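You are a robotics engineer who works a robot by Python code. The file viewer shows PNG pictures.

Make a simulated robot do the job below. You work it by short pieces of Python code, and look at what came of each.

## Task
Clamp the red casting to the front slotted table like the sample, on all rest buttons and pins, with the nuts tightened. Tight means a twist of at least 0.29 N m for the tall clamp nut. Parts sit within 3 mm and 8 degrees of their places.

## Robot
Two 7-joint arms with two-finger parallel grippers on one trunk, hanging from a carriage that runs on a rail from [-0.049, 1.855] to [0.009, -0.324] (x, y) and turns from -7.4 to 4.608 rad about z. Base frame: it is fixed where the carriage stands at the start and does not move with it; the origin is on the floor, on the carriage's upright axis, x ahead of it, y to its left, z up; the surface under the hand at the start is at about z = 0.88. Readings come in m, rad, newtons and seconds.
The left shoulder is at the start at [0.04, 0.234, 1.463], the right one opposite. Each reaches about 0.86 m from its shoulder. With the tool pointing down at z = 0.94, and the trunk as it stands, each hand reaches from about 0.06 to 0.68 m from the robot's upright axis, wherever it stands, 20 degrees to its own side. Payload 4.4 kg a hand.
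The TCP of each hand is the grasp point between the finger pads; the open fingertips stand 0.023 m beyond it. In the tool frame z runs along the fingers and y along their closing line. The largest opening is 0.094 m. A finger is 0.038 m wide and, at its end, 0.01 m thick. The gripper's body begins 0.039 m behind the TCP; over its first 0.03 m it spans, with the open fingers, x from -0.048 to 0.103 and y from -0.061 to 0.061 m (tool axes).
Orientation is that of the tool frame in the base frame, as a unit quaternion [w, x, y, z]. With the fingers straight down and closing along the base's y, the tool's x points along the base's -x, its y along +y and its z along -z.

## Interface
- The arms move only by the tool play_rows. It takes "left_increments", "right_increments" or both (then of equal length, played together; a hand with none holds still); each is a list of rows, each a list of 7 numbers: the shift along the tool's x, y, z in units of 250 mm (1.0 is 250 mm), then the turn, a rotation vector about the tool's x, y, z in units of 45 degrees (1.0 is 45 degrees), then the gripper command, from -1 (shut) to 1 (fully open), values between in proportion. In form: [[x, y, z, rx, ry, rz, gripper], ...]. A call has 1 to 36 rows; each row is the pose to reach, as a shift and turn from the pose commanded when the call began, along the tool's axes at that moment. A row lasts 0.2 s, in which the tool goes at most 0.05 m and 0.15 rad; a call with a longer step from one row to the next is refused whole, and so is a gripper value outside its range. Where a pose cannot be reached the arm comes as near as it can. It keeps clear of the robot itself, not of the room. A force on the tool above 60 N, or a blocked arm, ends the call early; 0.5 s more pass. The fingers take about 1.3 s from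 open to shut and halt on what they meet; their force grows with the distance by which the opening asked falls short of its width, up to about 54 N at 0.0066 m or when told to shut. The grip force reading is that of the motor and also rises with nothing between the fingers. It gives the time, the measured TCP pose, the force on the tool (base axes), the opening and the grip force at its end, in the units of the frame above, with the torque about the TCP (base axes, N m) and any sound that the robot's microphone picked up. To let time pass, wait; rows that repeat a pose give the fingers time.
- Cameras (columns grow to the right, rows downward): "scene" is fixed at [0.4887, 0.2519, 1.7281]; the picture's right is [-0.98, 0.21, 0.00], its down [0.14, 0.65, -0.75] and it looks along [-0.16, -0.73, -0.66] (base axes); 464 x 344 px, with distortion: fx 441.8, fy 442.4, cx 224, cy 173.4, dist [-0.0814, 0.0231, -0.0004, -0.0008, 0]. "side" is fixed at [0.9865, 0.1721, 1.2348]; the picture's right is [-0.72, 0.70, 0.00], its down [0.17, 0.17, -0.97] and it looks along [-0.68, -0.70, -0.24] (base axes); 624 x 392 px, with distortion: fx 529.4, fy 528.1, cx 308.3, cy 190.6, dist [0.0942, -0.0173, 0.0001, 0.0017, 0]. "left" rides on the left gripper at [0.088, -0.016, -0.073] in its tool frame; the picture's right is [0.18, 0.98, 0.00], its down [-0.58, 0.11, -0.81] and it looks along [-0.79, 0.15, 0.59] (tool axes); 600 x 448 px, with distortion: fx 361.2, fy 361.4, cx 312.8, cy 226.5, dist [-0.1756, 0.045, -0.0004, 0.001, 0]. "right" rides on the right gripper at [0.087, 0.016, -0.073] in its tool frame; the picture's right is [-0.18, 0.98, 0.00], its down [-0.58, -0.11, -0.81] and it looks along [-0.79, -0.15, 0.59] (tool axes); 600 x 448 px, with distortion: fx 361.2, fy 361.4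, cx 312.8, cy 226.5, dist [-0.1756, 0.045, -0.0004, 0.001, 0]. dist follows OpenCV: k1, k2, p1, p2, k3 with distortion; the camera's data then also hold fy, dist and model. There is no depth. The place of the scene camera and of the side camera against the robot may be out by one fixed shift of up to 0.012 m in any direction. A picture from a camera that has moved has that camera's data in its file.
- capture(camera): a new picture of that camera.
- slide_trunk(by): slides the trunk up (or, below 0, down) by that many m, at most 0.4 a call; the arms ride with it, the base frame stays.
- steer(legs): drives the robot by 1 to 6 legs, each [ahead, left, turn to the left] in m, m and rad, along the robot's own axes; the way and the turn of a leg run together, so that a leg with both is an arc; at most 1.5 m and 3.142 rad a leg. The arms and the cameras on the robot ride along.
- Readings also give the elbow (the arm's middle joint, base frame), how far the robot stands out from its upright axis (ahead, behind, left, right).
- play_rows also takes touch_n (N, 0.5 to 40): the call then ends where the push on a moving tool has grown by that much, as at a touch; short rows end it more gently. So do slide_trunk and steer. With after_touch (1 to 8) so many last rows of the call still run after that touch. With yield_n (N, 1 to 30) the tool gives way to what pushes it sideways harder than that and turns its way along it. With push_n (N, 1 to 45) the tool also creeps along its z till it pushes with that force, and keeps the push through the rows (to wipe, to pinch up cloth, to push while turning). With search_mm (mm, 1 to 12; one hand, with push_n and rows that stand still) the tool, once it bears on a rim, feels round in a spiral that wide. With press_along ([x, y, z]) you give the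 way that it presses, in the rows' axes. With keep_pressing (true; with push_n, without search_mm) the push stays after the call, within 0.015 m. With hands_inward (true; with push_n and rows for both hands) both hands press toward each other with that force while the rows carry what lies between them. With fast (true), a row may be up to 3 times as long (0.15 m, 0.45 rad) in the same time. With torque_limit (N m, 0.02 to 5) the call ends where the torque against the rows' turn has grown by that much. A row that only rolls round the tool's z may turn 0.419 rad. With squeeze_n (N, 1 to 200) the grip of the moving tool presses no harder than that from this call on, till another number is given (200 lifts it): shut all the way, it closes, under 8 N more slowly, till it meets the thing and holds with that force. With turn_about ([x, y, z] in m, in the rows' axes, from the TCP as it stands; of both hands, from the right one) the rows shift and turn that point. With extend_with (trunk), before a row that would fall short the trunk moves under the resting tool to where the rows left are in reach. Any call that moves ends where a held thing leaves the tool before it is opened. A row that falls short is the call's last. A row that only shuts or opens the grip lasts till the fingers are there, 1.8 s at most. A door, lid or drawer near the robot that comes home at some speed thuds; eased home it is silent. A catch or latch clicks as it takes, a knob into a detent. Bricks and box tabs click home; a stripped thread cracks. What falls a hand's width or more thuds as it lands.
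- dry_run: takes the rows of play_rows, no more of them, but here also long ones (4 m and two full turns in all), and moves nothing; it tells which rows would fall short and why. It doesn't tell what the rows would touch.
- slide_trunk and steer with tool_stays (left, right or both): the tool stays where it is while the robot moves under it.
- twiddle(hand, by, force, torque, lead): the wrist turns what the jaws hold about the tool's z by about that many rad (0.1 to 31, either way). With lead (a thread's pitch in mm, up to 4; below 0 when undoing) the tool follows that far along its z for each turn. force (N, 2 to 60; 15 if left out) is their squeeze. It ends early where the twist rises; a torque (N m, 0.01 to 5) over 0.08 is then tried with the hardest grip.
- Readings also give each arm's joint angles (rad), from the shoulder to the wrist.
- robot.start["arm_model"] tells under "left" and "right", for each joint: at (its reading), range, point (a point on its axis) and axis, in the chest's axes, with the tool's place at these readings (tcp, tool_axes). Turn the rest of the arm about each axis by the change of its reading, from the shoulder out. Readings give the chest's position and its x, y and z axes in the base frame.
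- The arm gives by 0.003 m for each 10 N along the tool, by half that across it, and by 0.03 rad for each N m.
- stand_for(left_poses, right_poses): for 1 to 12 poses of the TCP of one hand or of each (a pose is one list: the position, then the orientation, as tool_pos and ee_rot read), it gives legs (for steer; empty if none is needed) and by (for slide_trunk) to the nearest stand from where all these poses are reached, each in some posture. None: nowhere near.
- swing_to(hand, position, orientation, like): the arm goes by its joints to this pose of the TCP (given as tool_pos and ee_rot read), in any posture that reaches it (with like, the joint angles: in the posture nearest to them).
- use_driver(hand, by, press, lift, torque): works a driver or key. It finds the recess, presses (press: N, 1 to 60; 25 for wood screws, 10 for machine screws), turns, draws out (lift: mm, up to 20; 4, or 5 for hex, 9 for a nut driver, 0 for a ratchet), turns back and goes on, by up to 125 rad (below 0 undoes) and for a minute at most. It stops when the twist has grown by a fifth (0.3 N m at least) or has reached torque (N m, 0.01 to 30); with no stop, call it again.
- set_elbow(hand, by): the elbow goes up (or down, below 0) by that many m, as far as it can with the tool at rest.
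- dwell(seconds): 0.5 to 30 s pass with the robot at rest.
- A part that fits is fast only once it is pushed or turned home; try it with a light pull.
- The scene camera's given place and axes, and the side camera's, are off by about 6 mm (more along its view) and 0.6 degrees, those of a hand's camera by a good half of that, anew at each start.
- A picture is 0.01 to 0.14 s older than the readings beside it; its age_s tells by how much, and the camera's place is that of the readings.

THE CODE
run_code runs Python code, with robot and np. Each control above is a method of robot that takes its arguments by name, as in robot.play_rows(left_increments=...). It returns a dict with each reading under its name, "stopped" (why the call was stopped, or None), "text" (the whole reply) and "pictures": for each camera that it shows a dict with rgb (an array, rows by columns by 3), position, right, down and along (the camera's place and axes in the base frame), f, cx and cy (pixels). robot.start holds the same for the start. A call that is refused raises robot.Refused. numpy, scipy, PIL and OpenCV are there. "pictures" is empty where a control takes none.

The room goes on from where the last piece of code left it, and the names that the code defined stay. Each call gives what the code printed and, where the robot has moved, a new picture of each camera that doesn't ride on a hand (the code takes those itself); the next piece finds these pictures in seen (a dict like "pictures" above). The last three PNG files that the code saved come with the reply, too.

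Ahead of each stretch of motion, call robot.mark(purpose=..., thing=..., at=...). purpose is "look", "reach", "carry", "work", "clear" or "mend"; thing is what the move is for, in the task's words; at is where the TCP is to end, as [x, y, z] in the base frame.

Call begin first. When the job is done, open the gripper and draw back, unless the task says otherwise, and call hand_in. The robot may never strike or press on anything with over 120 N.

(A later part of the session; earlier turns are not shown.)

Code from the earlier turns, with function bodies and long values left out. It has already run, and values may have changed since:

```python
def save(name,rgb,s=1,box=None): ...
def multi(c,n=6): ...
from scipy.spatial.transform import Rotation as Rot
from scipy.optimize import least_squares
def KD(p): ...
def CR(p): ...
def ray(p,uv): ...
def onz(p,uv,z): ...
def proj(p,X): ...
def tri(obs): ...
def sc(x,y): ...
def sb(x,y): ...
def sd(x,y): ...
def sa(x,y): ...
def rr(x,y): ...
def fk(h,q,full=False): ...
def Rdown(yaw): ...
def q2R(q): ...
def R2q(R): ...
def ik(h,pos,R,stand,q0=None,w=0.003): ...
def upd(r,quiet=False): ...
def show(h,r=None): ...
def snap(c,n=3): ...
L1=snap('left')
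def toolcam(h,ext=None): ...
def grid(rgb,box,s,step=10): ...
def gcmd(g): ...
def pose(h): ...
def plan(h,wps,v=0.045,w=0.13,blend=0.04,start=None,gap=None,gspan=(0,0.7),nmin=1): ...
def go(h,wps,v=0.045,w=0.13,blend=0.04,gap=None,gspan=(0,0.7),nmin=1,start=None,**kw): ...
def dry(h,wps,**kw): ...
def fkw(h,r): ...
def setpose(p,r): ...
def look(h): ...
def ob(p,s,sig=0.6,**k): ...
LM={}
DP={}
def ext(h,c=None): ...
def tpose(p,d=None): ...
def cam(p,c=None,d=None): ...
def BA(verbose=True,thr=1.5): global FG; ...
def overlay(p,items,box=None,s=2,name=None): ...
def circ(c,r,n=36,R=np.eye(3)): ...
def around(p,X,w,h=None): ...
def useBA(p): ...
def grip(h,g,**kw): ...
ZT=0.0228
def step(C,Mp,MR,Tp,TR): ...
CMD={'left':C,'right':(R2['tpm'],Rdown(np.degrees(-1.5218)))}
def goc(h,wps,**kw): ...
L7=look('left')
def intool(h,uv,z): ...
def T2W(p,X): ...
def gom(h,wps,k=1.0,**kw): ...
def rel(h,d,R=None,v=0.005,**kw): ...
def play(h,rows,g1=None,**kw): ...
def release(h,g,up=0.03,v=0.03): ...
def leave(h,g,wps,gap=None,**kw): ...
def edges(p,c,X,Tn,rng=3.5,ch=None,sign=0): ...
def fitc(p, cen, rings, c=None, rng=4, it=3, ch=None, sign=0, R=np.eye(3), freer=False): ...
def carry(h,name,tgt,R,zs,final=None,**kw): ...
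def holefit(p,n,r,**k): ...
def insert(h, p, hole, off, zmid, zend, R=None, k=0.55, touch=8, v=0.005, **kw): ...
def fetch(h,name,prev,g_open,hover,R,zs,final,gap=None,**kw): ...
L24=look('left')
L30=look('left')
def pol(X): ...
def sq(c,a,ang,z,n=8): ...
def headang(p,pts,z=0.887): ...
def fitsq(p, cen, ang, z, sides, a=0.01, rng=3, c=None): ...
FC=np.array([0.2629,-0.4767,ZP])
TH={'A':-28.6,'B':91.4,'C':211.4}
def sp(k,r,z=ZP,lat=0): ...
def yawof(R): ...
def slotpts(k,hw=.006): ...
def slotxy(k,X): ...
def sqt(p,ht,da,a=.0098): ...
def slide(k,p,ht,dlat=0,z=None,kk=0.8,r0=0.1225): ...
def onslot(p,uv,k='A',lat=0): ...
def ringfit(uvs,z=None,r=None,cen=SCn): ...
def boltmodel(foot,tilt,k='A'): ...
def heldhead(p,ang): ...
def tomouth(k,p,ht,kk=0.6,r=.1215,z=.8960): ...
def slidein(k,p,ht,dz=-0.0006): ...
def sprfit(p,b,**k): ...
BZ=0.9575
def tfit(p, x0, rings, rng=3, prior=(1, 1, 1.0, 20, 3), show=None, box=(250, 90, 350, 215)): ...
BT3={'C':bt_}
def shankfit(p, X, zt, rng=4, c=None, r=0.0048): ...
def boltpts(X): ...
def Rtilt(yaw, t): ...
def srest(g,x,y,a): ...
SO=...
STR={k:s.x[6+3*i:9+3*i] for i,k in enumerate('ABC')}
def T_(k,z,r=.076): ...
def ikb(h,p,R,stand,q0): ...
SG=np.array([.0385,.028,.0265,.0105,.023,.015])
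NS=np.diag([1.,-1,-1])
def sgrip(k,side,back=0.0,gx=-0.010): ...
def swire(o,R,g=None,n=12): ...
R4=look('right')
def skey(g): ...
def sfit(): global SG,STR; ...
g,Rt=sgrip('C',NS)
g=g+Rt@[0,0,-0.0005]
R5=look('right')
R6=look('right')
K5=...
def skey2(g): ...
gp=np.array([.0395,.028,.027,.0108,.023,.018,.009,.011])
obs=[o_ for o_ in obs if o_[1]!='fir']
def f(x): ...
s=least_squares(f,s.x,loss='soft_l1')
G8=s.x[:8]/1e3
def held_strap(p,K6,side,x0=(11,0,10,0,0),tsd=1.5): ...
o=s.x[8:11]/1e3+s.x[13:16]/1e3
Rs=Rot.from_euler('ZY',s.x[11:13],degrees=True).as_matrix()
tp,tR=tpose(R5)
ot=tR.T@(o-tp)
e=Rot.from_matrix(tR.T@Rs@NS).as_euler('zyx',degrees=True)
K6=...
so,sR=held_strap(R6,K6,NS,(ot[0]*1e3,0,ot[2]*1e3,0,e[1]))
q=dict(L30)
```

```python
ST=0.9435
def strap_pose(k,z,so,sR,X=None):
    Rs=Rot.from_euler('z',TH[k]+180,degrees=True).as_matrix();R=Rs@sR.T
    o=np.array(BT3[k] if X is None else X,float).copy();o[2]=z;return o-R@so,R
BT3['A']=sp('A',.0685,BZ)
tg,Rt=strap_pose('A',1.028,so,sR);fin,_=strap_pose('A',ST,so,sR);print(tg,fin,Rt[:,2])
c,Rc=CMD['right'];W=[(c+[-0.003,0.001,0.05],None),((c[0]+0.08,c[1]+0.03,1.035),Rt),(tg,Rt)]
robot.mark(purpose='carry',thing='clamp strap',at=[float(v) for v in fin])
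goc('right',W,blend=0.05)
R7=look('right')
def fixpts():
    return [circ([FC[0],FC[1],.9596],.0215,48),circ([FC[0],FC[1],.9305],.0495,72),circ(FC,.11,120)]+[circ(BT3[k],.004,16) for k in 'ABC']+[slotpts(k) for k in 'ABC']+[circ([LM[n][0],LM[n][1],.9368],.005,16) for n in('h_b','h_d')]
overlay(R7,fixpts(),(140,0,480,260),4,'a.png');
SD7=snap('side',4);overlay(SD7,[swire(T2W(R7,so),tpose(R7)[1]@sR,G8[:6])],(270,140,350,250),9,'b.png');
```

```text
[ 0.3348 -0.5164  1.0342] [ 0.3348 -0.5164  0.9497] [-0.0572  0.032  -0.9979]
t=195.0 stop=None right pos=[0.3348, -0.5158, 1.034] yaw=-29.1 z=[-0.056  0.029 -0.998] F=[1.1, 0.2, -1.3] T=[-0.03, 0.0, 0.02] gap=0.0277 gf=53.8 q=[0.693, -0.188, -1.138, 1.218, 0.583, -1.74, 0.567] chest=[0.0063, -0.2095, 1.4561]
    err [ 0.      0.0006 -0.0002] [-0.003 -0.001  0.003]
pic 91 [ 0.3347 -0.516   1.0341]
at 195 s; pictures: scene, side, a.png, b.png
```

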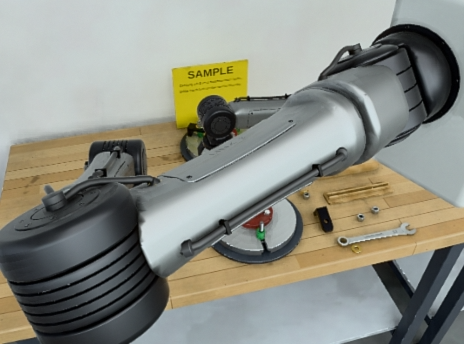

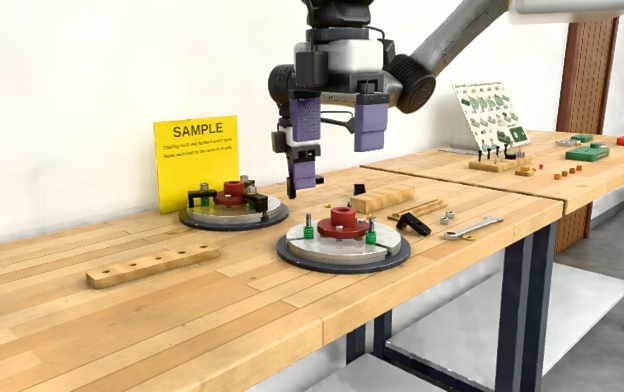

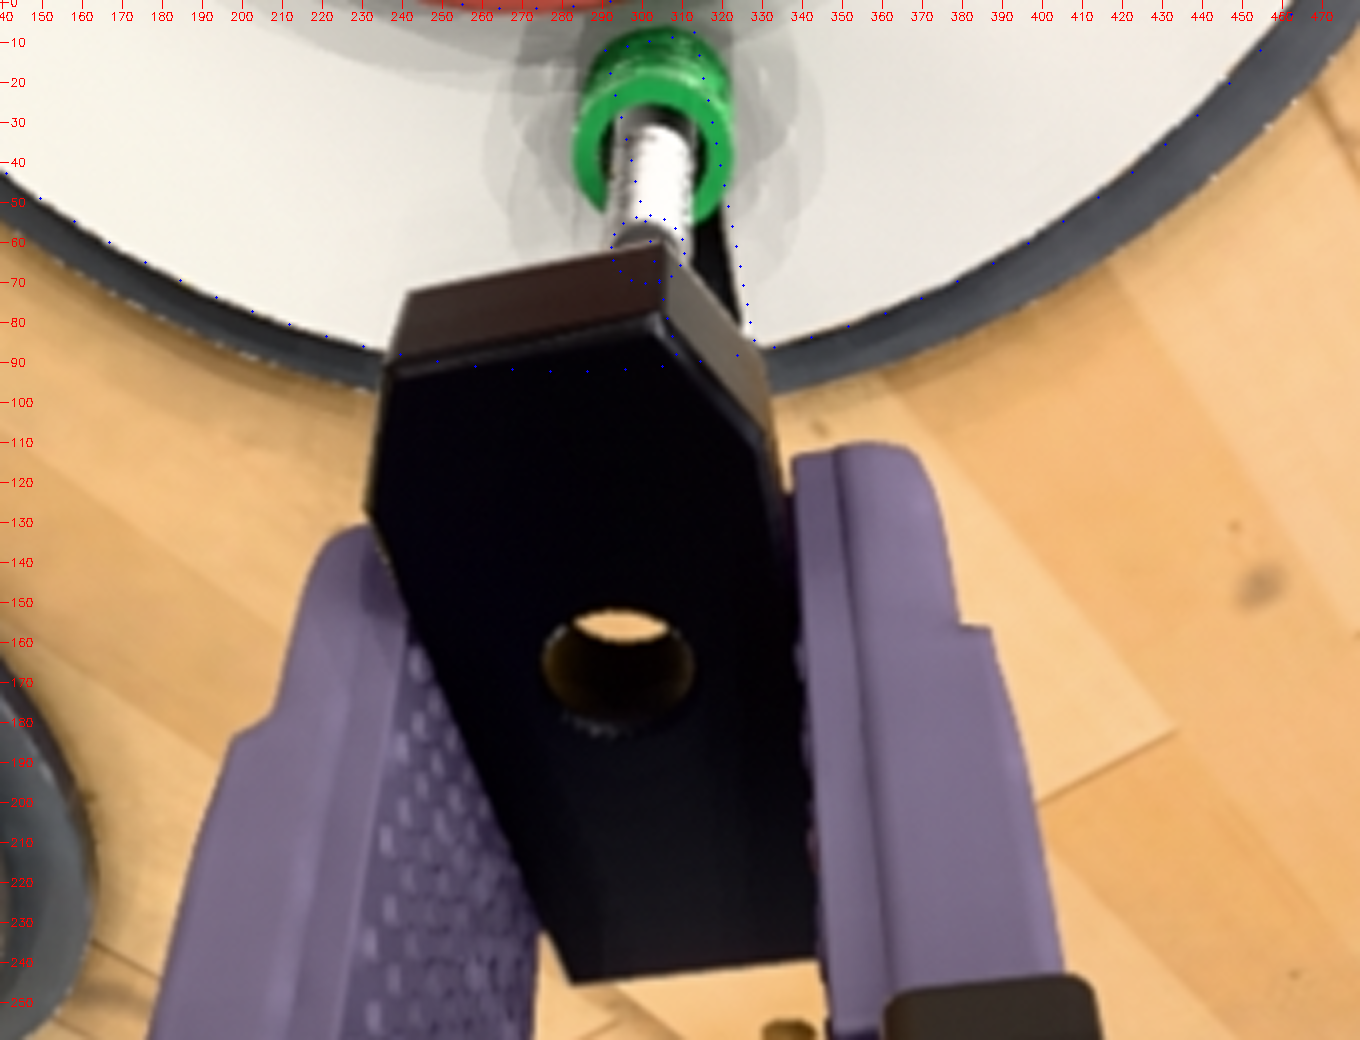

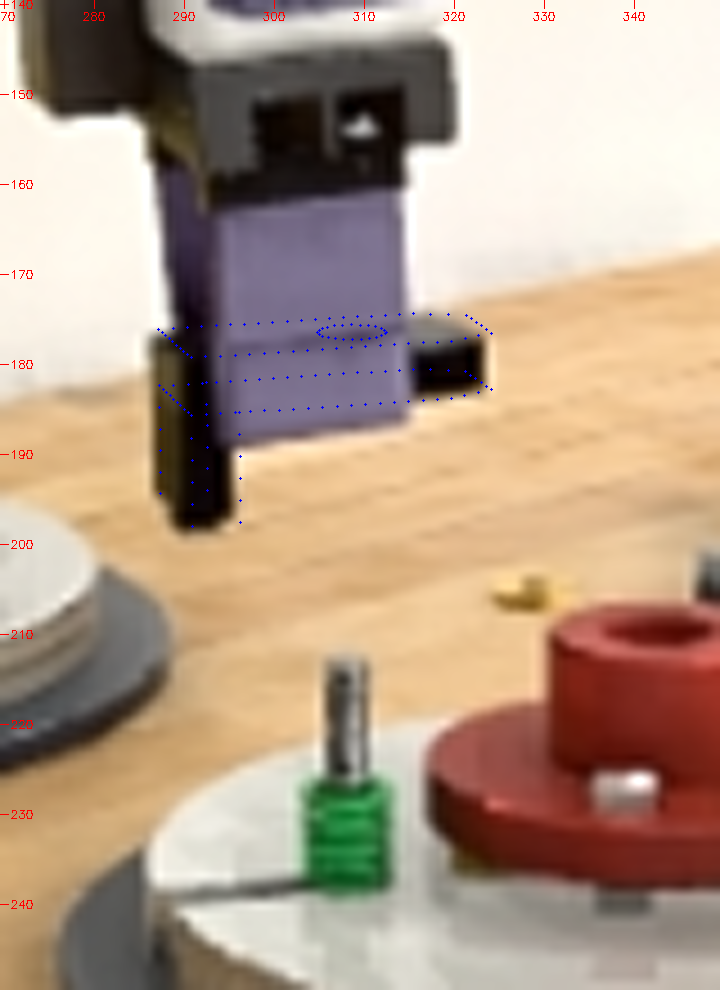

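```python
BT3['A']=sp('A',.0692,BZ)
tg,Rt=strap_pose('A',BZ+0.012+0.004,so,sR)
gom('right',[(tg,Rt)],k=0.6,v=0.02)
R8=look('right');tp,tR=tpose(R8);hb_=T2W(R8,so+sR@[0,0,-.012]);tn=T2W(R8,so+sR@[-.032,0,-.038]);print(slotxy('A',hb_),slotxy('A',tn))
overlay(R8,fixpts(),(140,0,480,200),4,'a.png');
SD8=snap('side',4);overlay(SD8,[swire(T2W(R8,so),tR@sR,G8[:6]),circ(BT3['A'],.004,12),circ([FC[0],FC[1],.9305],.0495,72)],(275,190,340,245),14,'b.png');
```

```text
t=196.5 stop=None right pos=[0.3354, -0.5161, 0.9789] yaw=-29.0 z=[-0.055  0.029 -0.998] F=[0.4, 0.1, -2.5] T=[-0.02, -0.01, 0.05] gap=0.0277 gf=54.0 q=[0.658, -0.211, -1.162, 1.061, 0.55, -1.595, 0.515] chest=[0.0064, -0.2095, 1.4561]
    err [-0.      0.001  -0.0009] [-0.003 -0.003  0.005]
pic 93 [ 0.3356 -0.5158  0.9786]
[0.0689 0.0008 0.9604] [0.101  0.0009 0.9345]
at 196 s; pictures: scene, side, a.png, b.png
```

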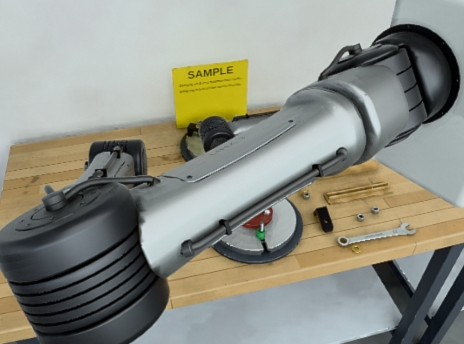

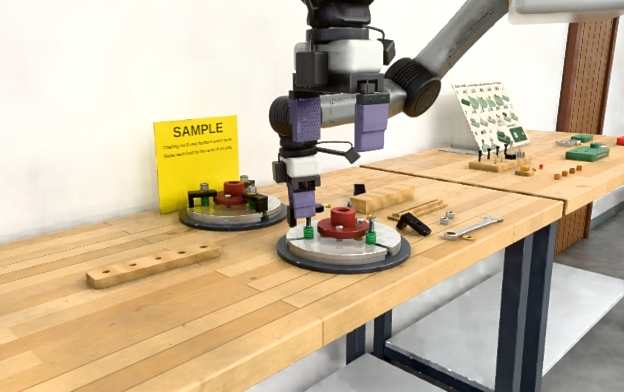

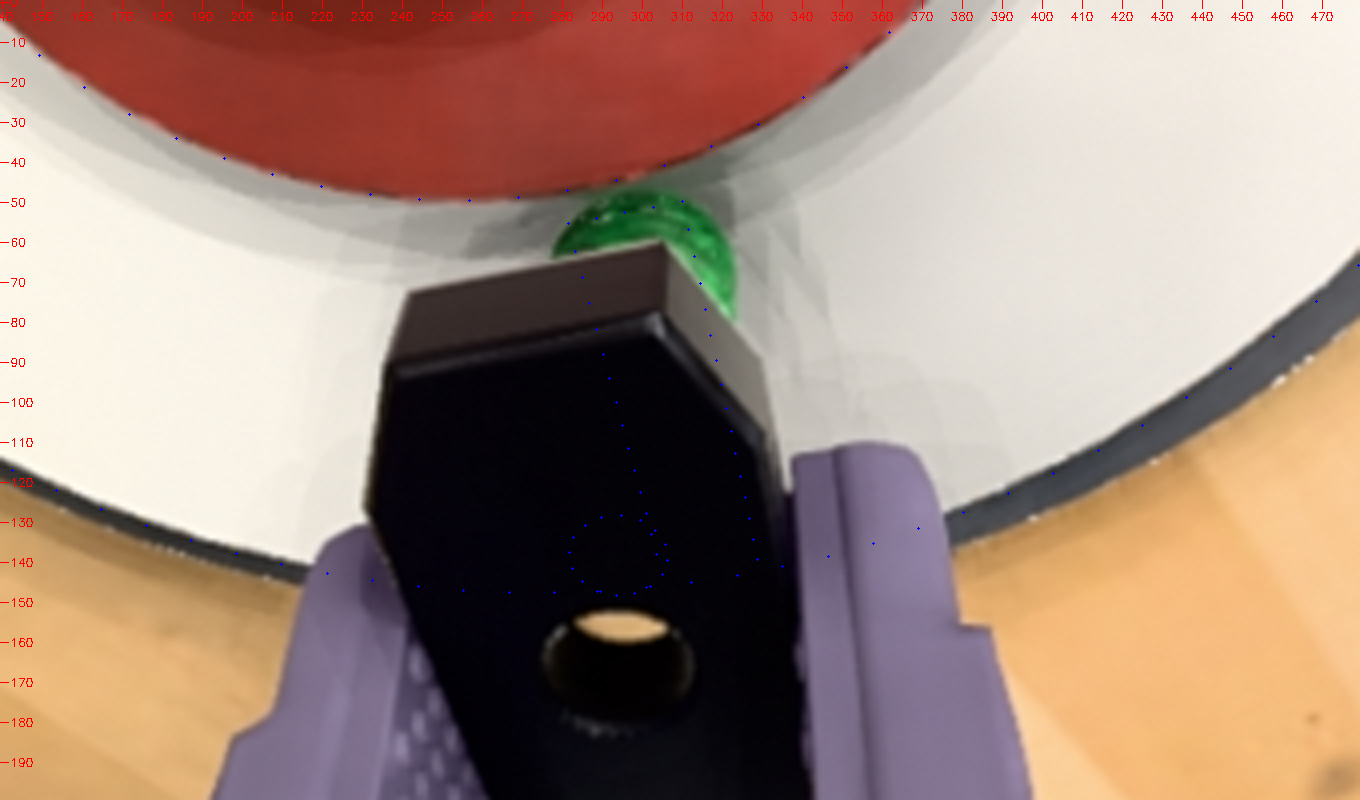

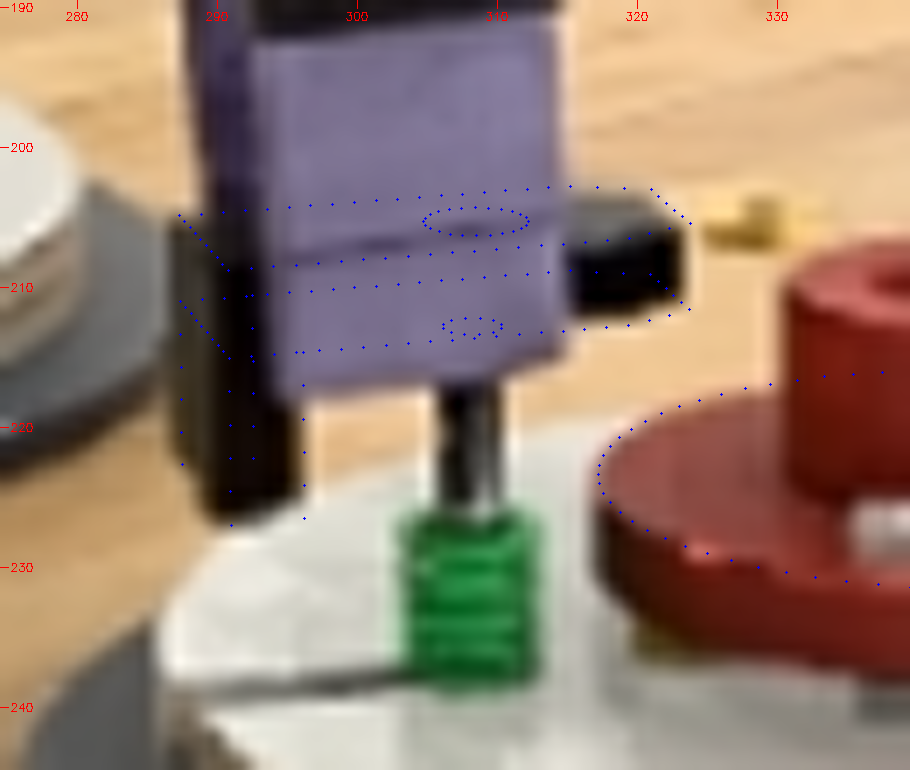

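```python
def ax(k): return sp(k,1)-sp(k,0),sp(k,0,lat=1)-sp(k,0)
er,el=ax('A');c,Rc=CMD['right'];d=-el*0.0009
goc('right',[(c+d+[0,0,-0.0015],None),(c+d+[0,0,-0.016],None),(c+d-er*0.001+[0,0,-0.022],None),(c+d-er*0.001+[0,0,-0.034],None)],v=0.004,blend=0.001,touch_n=6)
R9=look('right');tp,tR=tpose(R9);hb_=T2W(R9,so);tn=T2W(R9,so+sR@[-.032,0,-.035]);print(slotxy('A',hb_),slotxy('A',tn))
overlay(R9,fixpts(),(170,30,420,260),4,'a.png');
SD9=snap('side',4);overlay(SD9,[],(275,195,340,250),14,'b.png');
```

```text
t=199.2 stop=stopped in row 11 (right hand): the force on the tool changed by as much as was asked; the commanded pose now lies on the row's line, as far along as the tool got right pos=[0.3336, -0.5156, 0.9487] yaw=-29.0 z=[-0.055  0.033 -0.998] F=[1.4, 1.4, -2.3] T=[0.09, -0.01, 0.05] gap=0.0277 gf=54.4 q=[0.642, -0.232, -1.169, 0.958, 0.534, -1.511, 0.48] chest=[0.0065, -0.2093, 1.456]
    err [-0.0005  0.0018  0.    ] [ 0.001 -0.002  0.005]
pic 95 [ 0.3339 -0.5158  0.9492]
[0.0674 0.     0.943 ] [0.0995 0.0003 0.908 ]
at 199 s; pictures: scene, side, a.png, b.png
```

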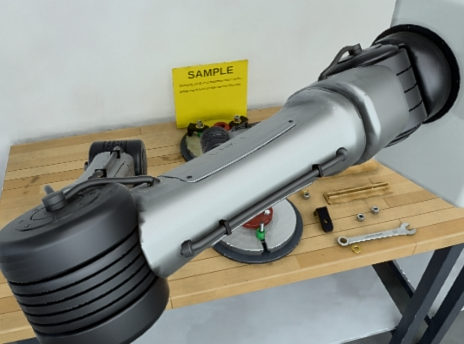

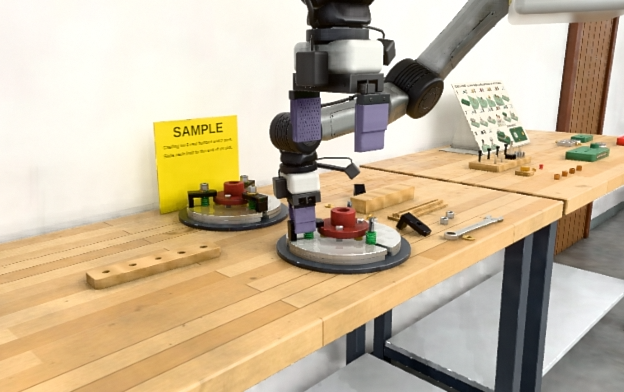

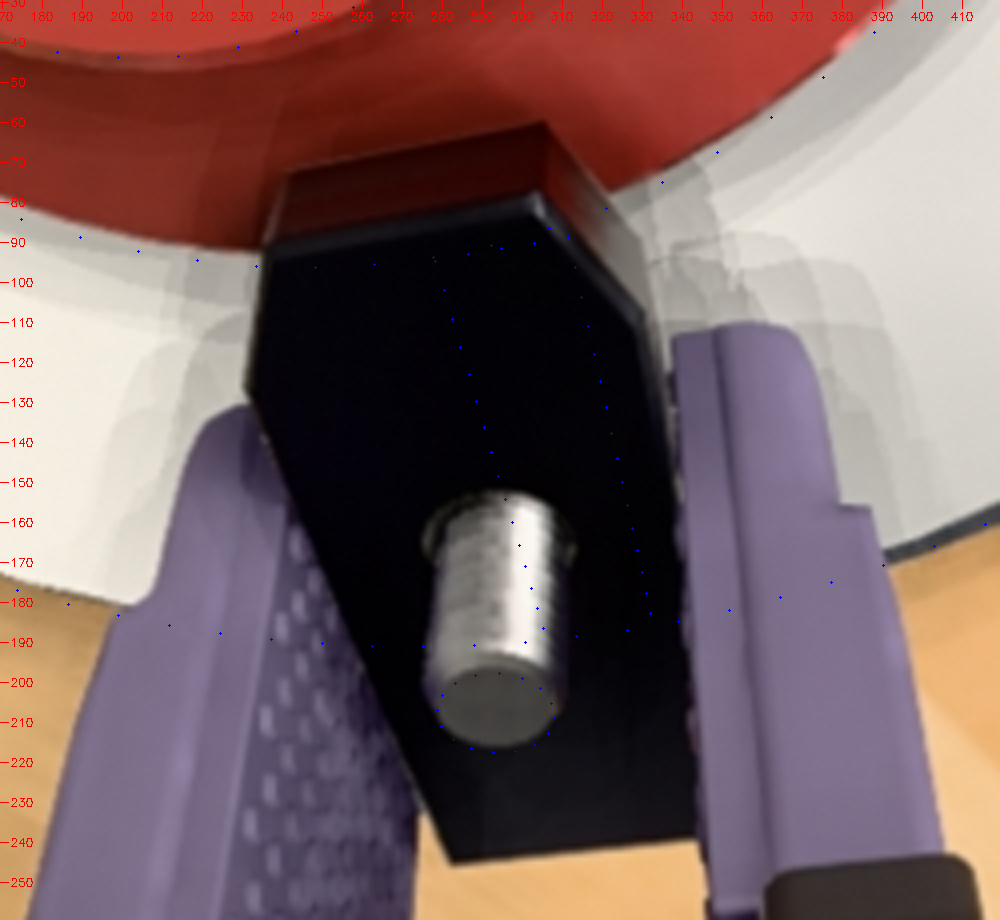

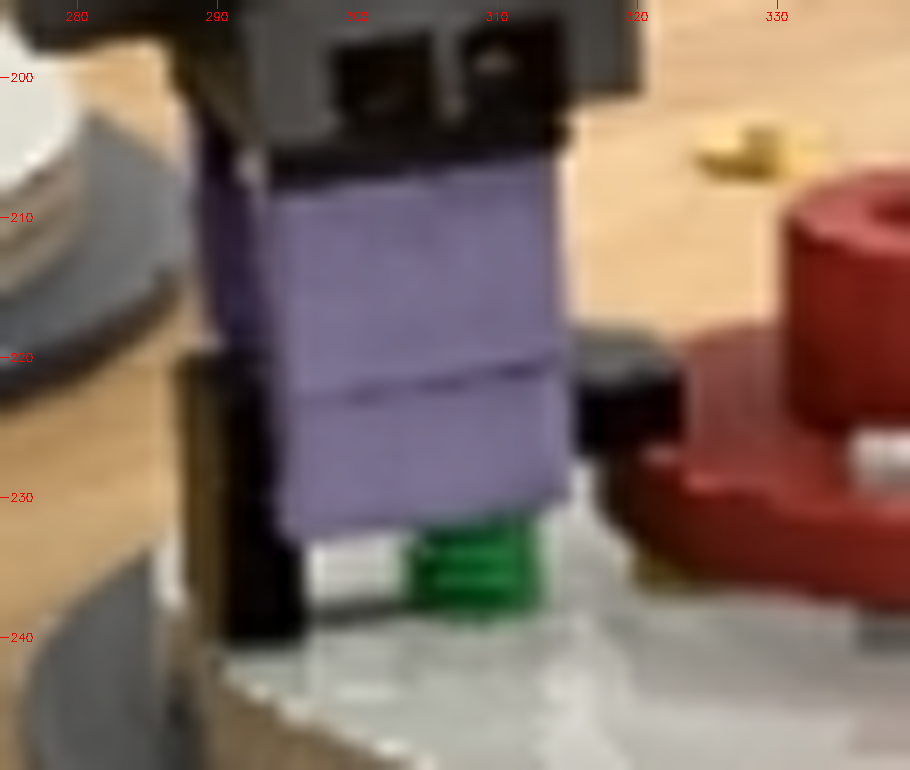

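```python
c=cam(L1);B1=onz(c,(170,136.3),.913);B2=onz(c,(333,155),.913);print(B1,B2)
u=(B2-B1)/np.linalg.norm(B2-B1);nb=np.array([u[1],-u[0],0]);print(nb)
def srest8(x,y,a,t=26.6):
    R=Rot.from_euler('ZY',[a,t],degrees=True).as_matrix();return np.array([x,y,.880-(R@[G8[1]-.0005,0,-G8[3]])[2]]),R
def sfit8(obs,x0):
    K=skey2(G8)
    def f(x):
        o,R=srest8(x[0]/1e3,x[1]/1e3,x[2]);return np.concatenate([(proj(cam(p),o+R@K[n])-uv)/(1 if p['cam'] in('left','right') else 2) for p,n,uv in obs if n in K and n[0]!='f'])
    s=least_squares(f,[x0[0]*1e3,x0[1]*1e3,x0[2]],loss='soft_l1');print(s.x.round(2),s.fun.round(1));return np.array([s.x[0]/1e3,s.x[1]/1e3,s.x[2]])
for k in'AB': STR[k]=sfit8(SO[k],STR[k])
def sgrip8(k,side,tilt,gx=-0.011,depth=0.0045):
    # tilt: how far the tool leans with the strap; the middle of the fingertips is depth under the bar
    o,Rs=srest8(*STR[k]);R=Rot.from_euler('ZY',[STR[k][2],tilt],degrees=True).as_matrix()@side
    mid=o+Rs@[gx,0,-G8[3]/2];return mid-R@[0,0,ZT-G8[3]/2-depth],R
def fingers(tp,R,gap):
    X=[]
    for s in(-1,1):
        for x in(-.019,.019):
            for z,t in((.023,.01),(.008,.01),(.008,.0145),(-.025,.019)):
                X+=[(x,s*gap/2,z),(x,s*(gap/2+.001+t),z)]
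    return np.array(X)@R.T+tp
for tl in(0,10):
  for gx in(-.011,-.016):
    g,Rt=sgrip8('B',NS,tl,gx);F=fingers(g,Rt,.038);F2=F[F[:,2]<.916]
    print(tl,gx,g,'block gap',((F2-B1)@nb).min().round(4),'tip z',F[:,2].min().round(4),'body z',(g+Rt@[.103,0,-.039])[2].round(4))
overlay(L1,[swire(*srest8(*STR['B']),G8[:6]),B1,B2],(160,110,340,200),7,'a.png');
```

```text
[-0.1363 -0.6557  0.913 ] [ 0.0543 -0.6442  0.913 ]
[ 0.0603 -0.9982  0.    ]
[  82.8  -426.38   94.43] [-0.1 -0.  -0.1 -0.1 -0.3 -0.   0.2  0.1  0.1 -0.2  0.  -0.4  0.   0.   0.   0. ]
[ -36.48 -685.65   47.78] [ 0.4  0.  -1.1  0.   0.3 -0.   0.  -0.  -0.3 -0.3]
0 -0.011 [-0.0449 -0.6949  0.9146] block gap 0.0067 tip z 0.8916 body z 0.9536
0 -0.016 [-0.0479 -0.6982  0.9168] block gap 0.0098 tip z 0.8938 body z 0.9558
10 -0.011 [-0.0435 -0.6933  0.9144] block gap 0.0064 tip z 0.8884 body z 0.9349
10 -0.016 [-0.0465 -0.6967  0.9166] block gap 0.0095 tip z 0.8907 body z 0.9371
at 199 s; pictures: a.png
```

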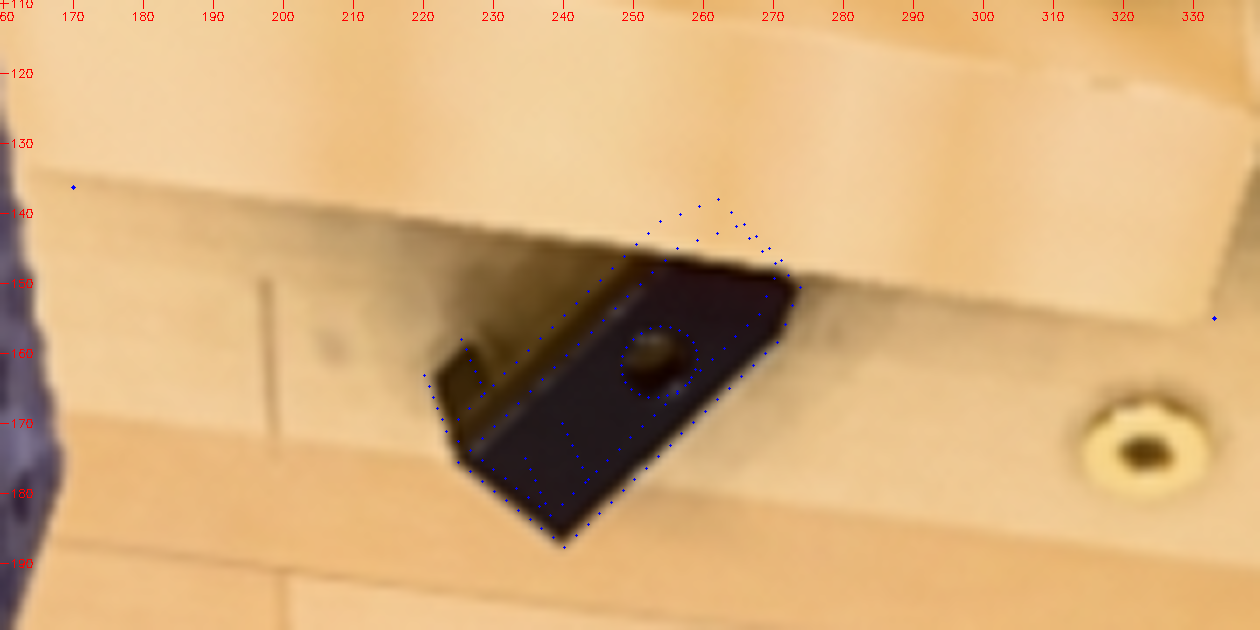

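```python
g,Rt=sgrip8('B',NS,10,-.015,.005)
fetch('right','clamp strap','clamp strap',0.04,g+[0,0,0.038],Rt,1.005,g,gap=0.044,blend=0.02)
R10=look('right')
overlay(R10,[swire(*srest8(*STR['B']),G8[:6]),B1+(B2-B1)*np.linspace(0,1,40)[:,None]],(190,0,430,230),5,'a.png');
```

```text
t=200.0 stop=None right pos=[0.3338, -0.5181, 0.9499] yaw=-29.0 z=[-0.055  0.033 -0.998] F=[0.3, -0.3, 0.1] T=[0.01, 0.01, 0.01] gap=0.0394 gf=0.1 q=[0.644, -0.232, -1.168, 0.958, 0.536, -1.51, 0.478] chest=[0.0064, -0.2095, 1.4562]
    err [-0.0003 -0.0007  0.0012] [ 0.001 -0.002  0.005]
t=204.4 stop=None right pos=[-0.0448, -0.6957, 0.9545] yaw=-132.3 z=[-0.118 -0.126 -0.985] F=[0.1, 0.0, 0.2] T=[-0.04, 0.0, 0.0] gap=0.0444 gf=0.1 q=[0.096, 0.45, -0.442, 1.766, 0.274, -1.676, 1.693] chest=[0.0063, -0.2096, 1.4564]
    err [0.0011 0.0004 0.0008] [ 0.002  0.002 -0.001]
pic 97 [-0.0444 -0.6964  0.9546]
at 204 s; pictures: scene, side, a.png
```

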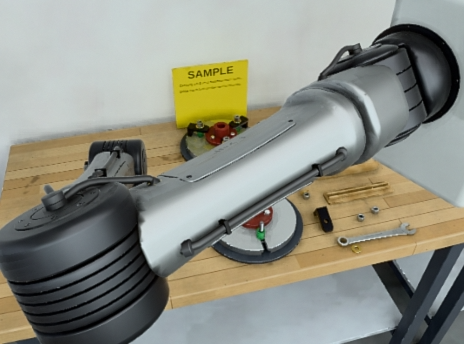

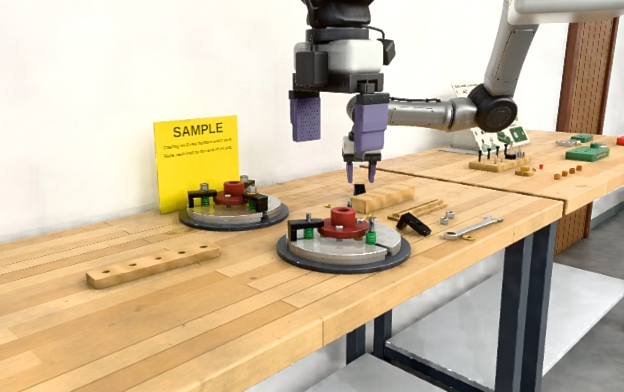

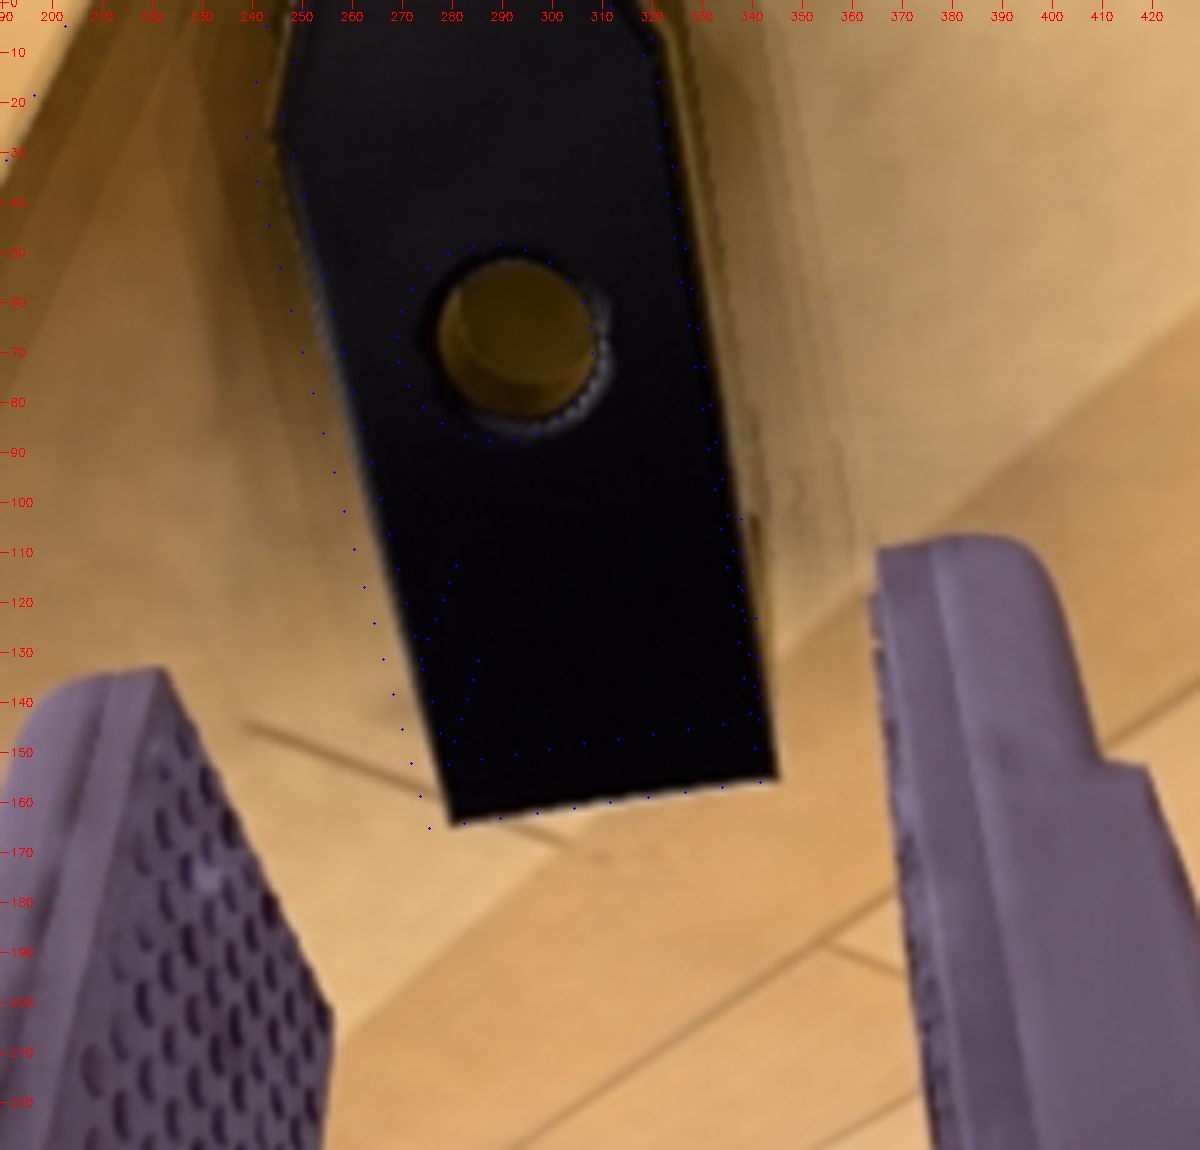

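```python
STR['B']=sfit8([(R10,n,uv) for n,uv in dict(hole=(293,67.7),hl=(279.7,165),hr=(345.8,155.7),tl=(243.7,27),tr=(322.8,7)).items()],STR['B'])
g,Rt=sgrip8('B',NS,10,-.015,.005)
gom('right',[(g,Rt)],k=0.7,v=0.018,gap=0.038,gspan=(0,.4))
R11=look('right');o,Rs=srest8(*STR['B']);tp,tR=tpose(R11);ot=tR.T@(o-tp);e=Rot.from_matrix(tR.T@Rs@NS).as_euler('zyx',degrees=True);print(ot,e)
assert abs(ot[1])<0.003
grip('right',0.0,squeeze_n=200)
R12=look('right')
ot0=ot*[1,0,1];overlay(R12,[swire(T2W(R12,ot0),Rs,G8[:6])],(210,20,400,250),5,'a.png');
```

```text
[ -35.46 -686.85   48.19] [-0.2  0.4  0.1 -0.5  0.3 -0.7 -0.1 -0.9 -0.1  2.4]
t=205.9 stop=None right pos=[-0.046, -0.6959, 0.9165] yaw=-131.7 z=[-0.119 -0.125 -0.985] F=[0.6, -0.7, -0.2] T=[0.01, -0.02, -0.01] gap=0.0385 gf=0.0 q=[0.089, 0.429, -0.457, 1.655, 0.25, -1.566, 1.67] chest=[0.0064, -0.2096, 1.4564]
    err [-0.0001  0.0012  0.0015] [0.004 0.003 0.   ]
pic 98 [-0.0455 -0.6969  0.9169]
[0.0165 0.0009 0.0115] [  0.126  -16.6159  -0.154 ]
t=206.6 stop=None right pos=[-0.046, -0.6959, 0.9165] yaw=-131.7 z=[-0.119 -0.125 -0.985] F=[-0.3, -0.6, -0.6] T=[0.0, 0.0, 0.04] gap=0.0279 gf=53.8 q=[0.089, 0.429, -0.456, 1.655, 0.25, -1.564, 1.67] chest=[0.0064, -0.2096, 1.4564]
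    err [-0.0001  0.0012  0.0015] [0.004 0.003 0.   ]
pic 99 [-0.0455 -0.697   0.9169]
at 207 s; pictures: scene, side, a.png
```

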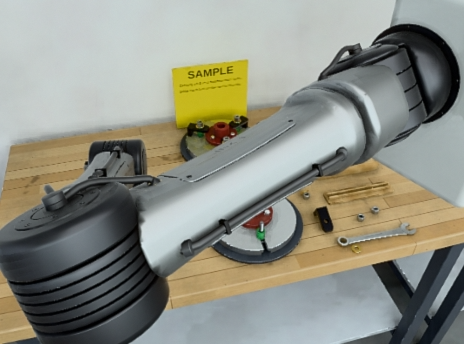

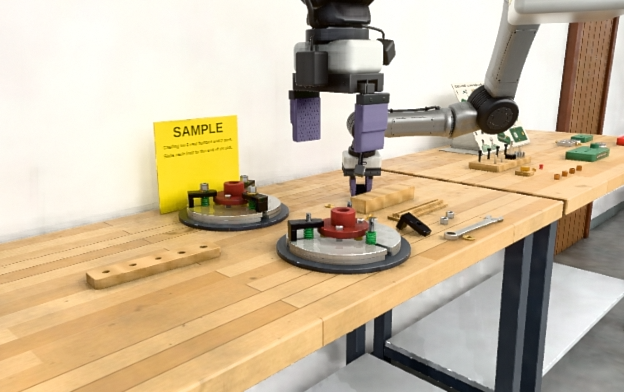

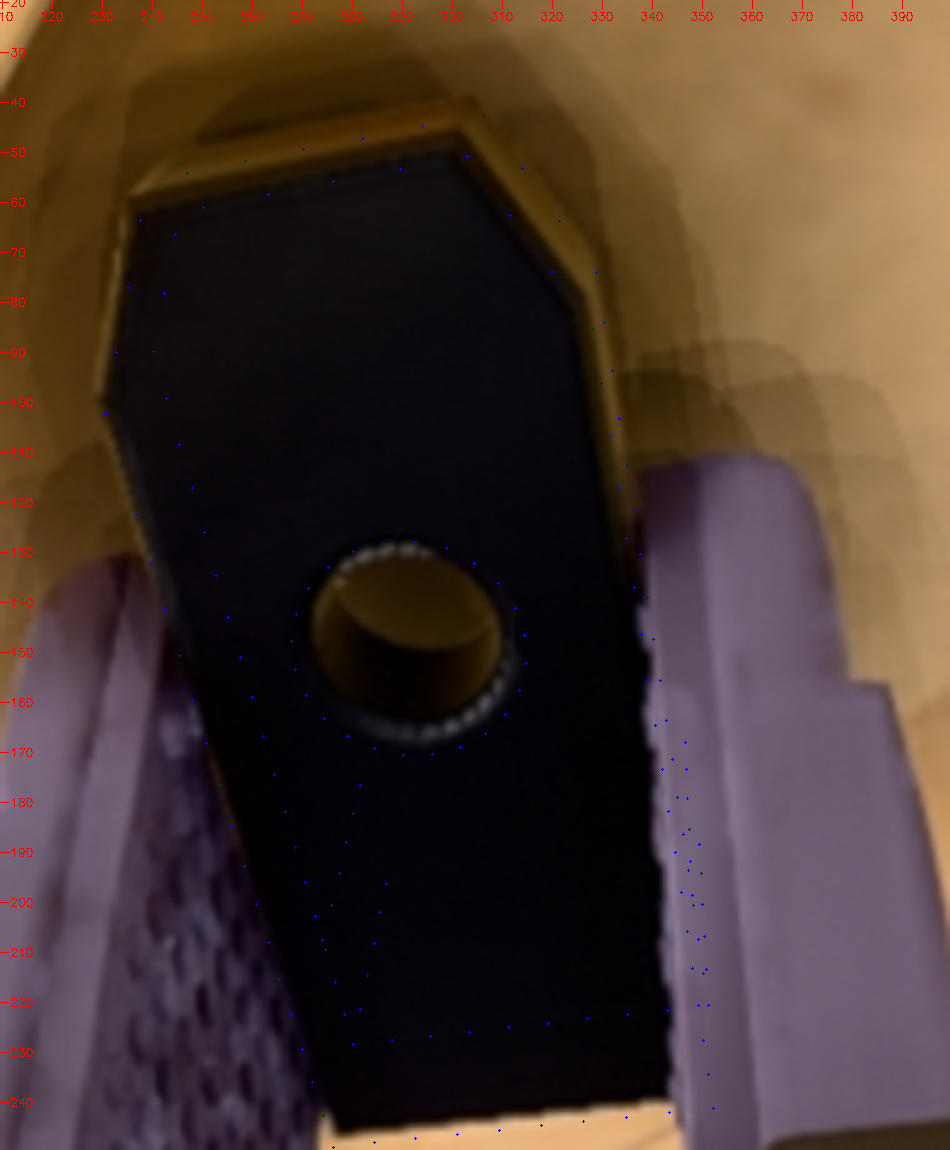

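```python
so,sR=held_strap(R12,dict(hole=(291.3,148.5),hl=(276.5,246.5),tl=(229,100),nl=(235.8,59),nr=(301.5,45),tr=(327.5,77.5)),NS,(ot[0]*1e3,0,ot[2]*1e3,0,e[1]),tsd=1)
BT3['C']=sp('C',.0684,BZ)
tg,Rt=strap_pose('C',1.005,so,sR);fin,_=strap_pose('C',ST,so,sR);print(tg,fin,Rt[:,2])
c,Rc=CMD['right'];W=[(c+[0,-0.002,0.075],None),((tg[0]-0.03,tg[1]-0.02,1.015),Rt),(tg,Rt)]
robot.mark(purpose='carry',thing='clamp strap',at=[float(v) for v in fin])
goc('right',W,blend=0.03)
R13=look('right');print(slotxy('C',T2W(R13,so+sR@[0,0,-.012])))
overlay(R13,fixpts(),(140,0,480,260),4,'a.png');
```

```text
held [ 18.19   0.29  10.74  -0.5  -16.09] [-1.1 -2.6  1.2  0.4  0.4 -3.7 -0.3  0.1  0.2  0.3 -0.2  3.7 -1.2  0.5]
[ 0.1868 -0.5226  1.0103] [ 0.1868 -0.5226  0.9488] [ 0.2378  0.1423 -0.9608]
t=209.1 stop=None right pos=[0.1872, -0.5196, 1.0123] yaw=-149.1 z=[ 0.236  0.143 -0.961] F=[-0.3, -0.8, -3.1] T=[0.0, 0.0, 0.0] gap=0.0279 gf=53.6 q=[0.065, -0.065, -0.546, 1.834, 0.229, -1.784, 2.133] chest=[0.0064, -0.2096, 1.456]
    err [0.0004 0.003  0.002 ] [0.001 0.002 0.   ]
pic 100 [ 0.1867 -0.5199  1.0123]
[ 0.0672 -0.0024  0.9949]
at 209 s; pictures: scene, side, a.png
```

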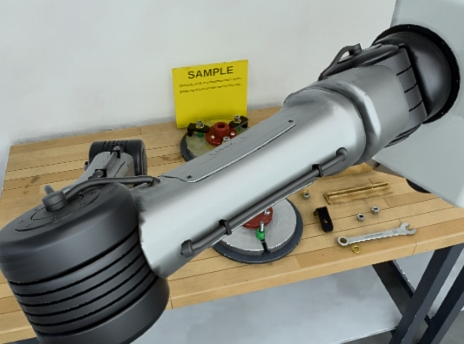

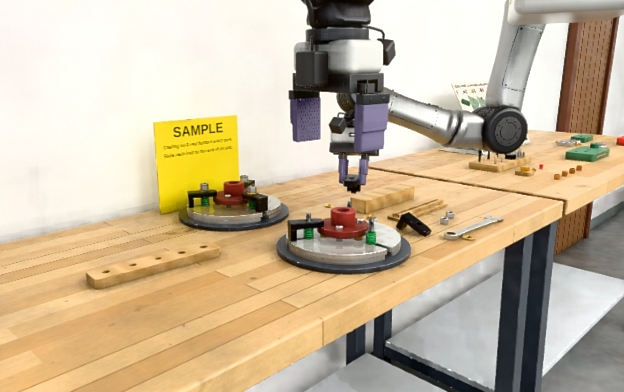

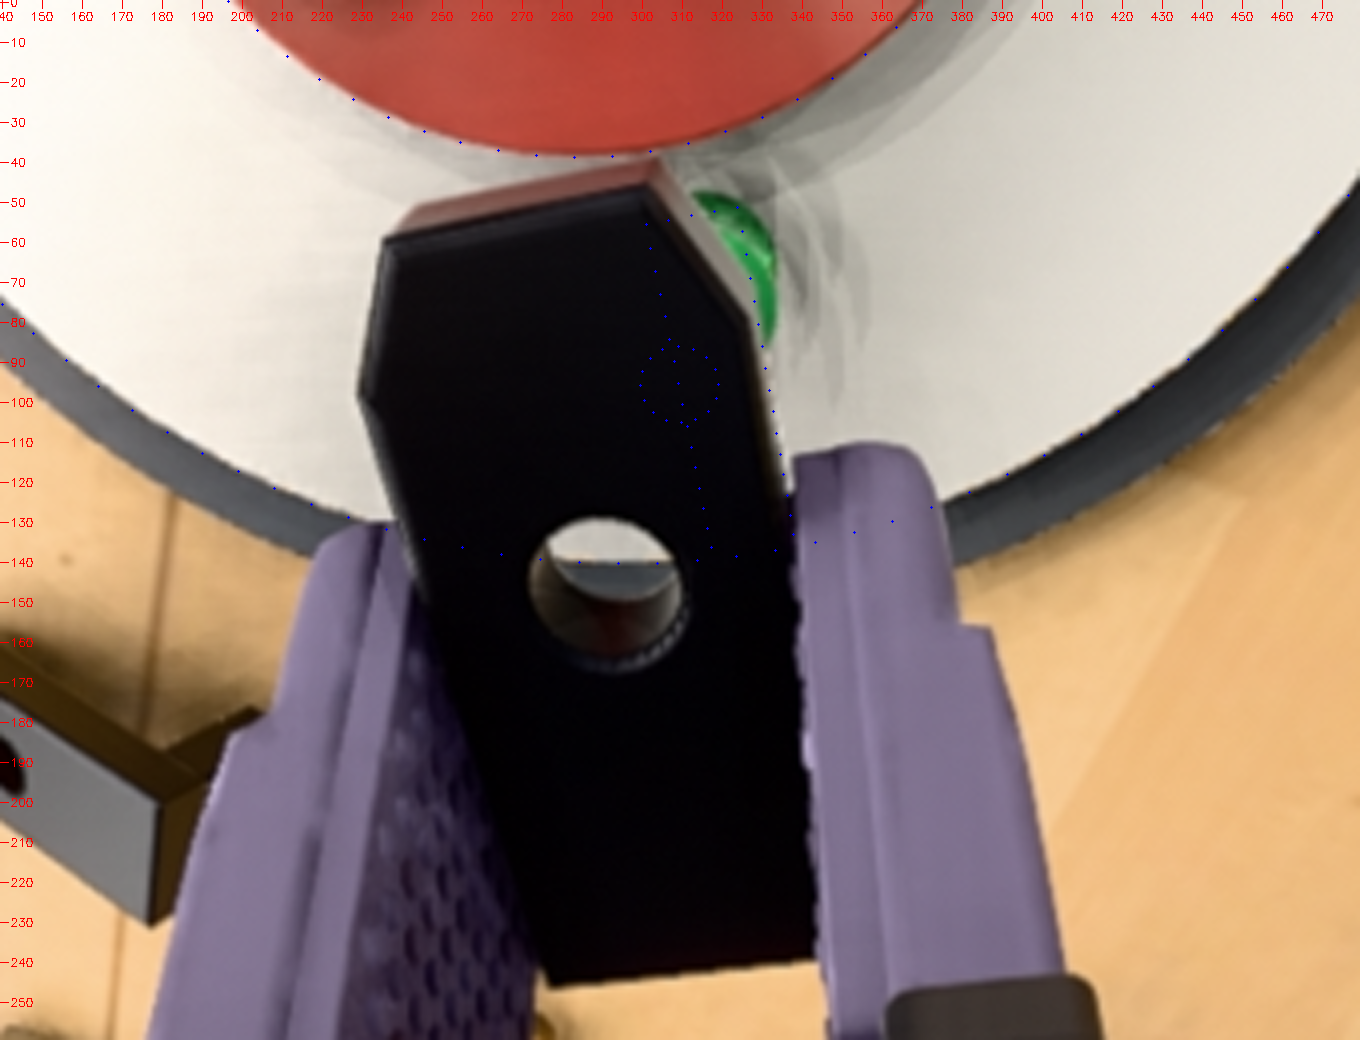

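```python
def snaphole(so,sR,uv):
    c=toolcam('right',ext('right'));d=ray(c,uv);n=sR[:,2];return c['position']+d*((so-c['position'])@n)/(d@n)
so=snaphole(so,sR,(291.3,148.3));print(so)
tg,Rt=strap_pose('C',BZ+0.012+0.004,so,sR)
gom('right',[(tg,Rt)],k=0.5,v=0.015)
R14=look('right');hb_=T2W(R14,so+sR@[0,0,-.012]);tn=T2W(R14,so+sR@[-.032,0,-.038]);print(slotxy('C',hb_),slotxy('C',tn))
overlay(R14,fixpts()+[T2W(R14,circ(so+sR@[0,0,-.012],.0058,24,sR))],(190,40,400,200),6,'a.png');
```

```text
[0.0178 0.0004 0.0106]
t=210.3 stop=None right pos=[0.1868, -0.5243, 0.9812] yaw=-149.1 z=[ 0.236  0.143 -0.961] F=[0.2, -0.3, -2.6] T=[-0.04, -0.01, -0.02] gap=0.0279 gf=54.3 q=[0.052, -0.056, -0.538, 1.751, 0.227, -1.689, 2.101] chest=[0.0064, -0.2095, 1.456]
    err [-0.0004 -0.0006  0.0034] [0.001 0.002 0.   ]
pic 101 [ 0.1868 -0.5234  0.9805]
[0.0692 0.0007 0.9632] [0.1013 0.0007 0.9372]
at 210 s; pictures: scene, side, a.png
```

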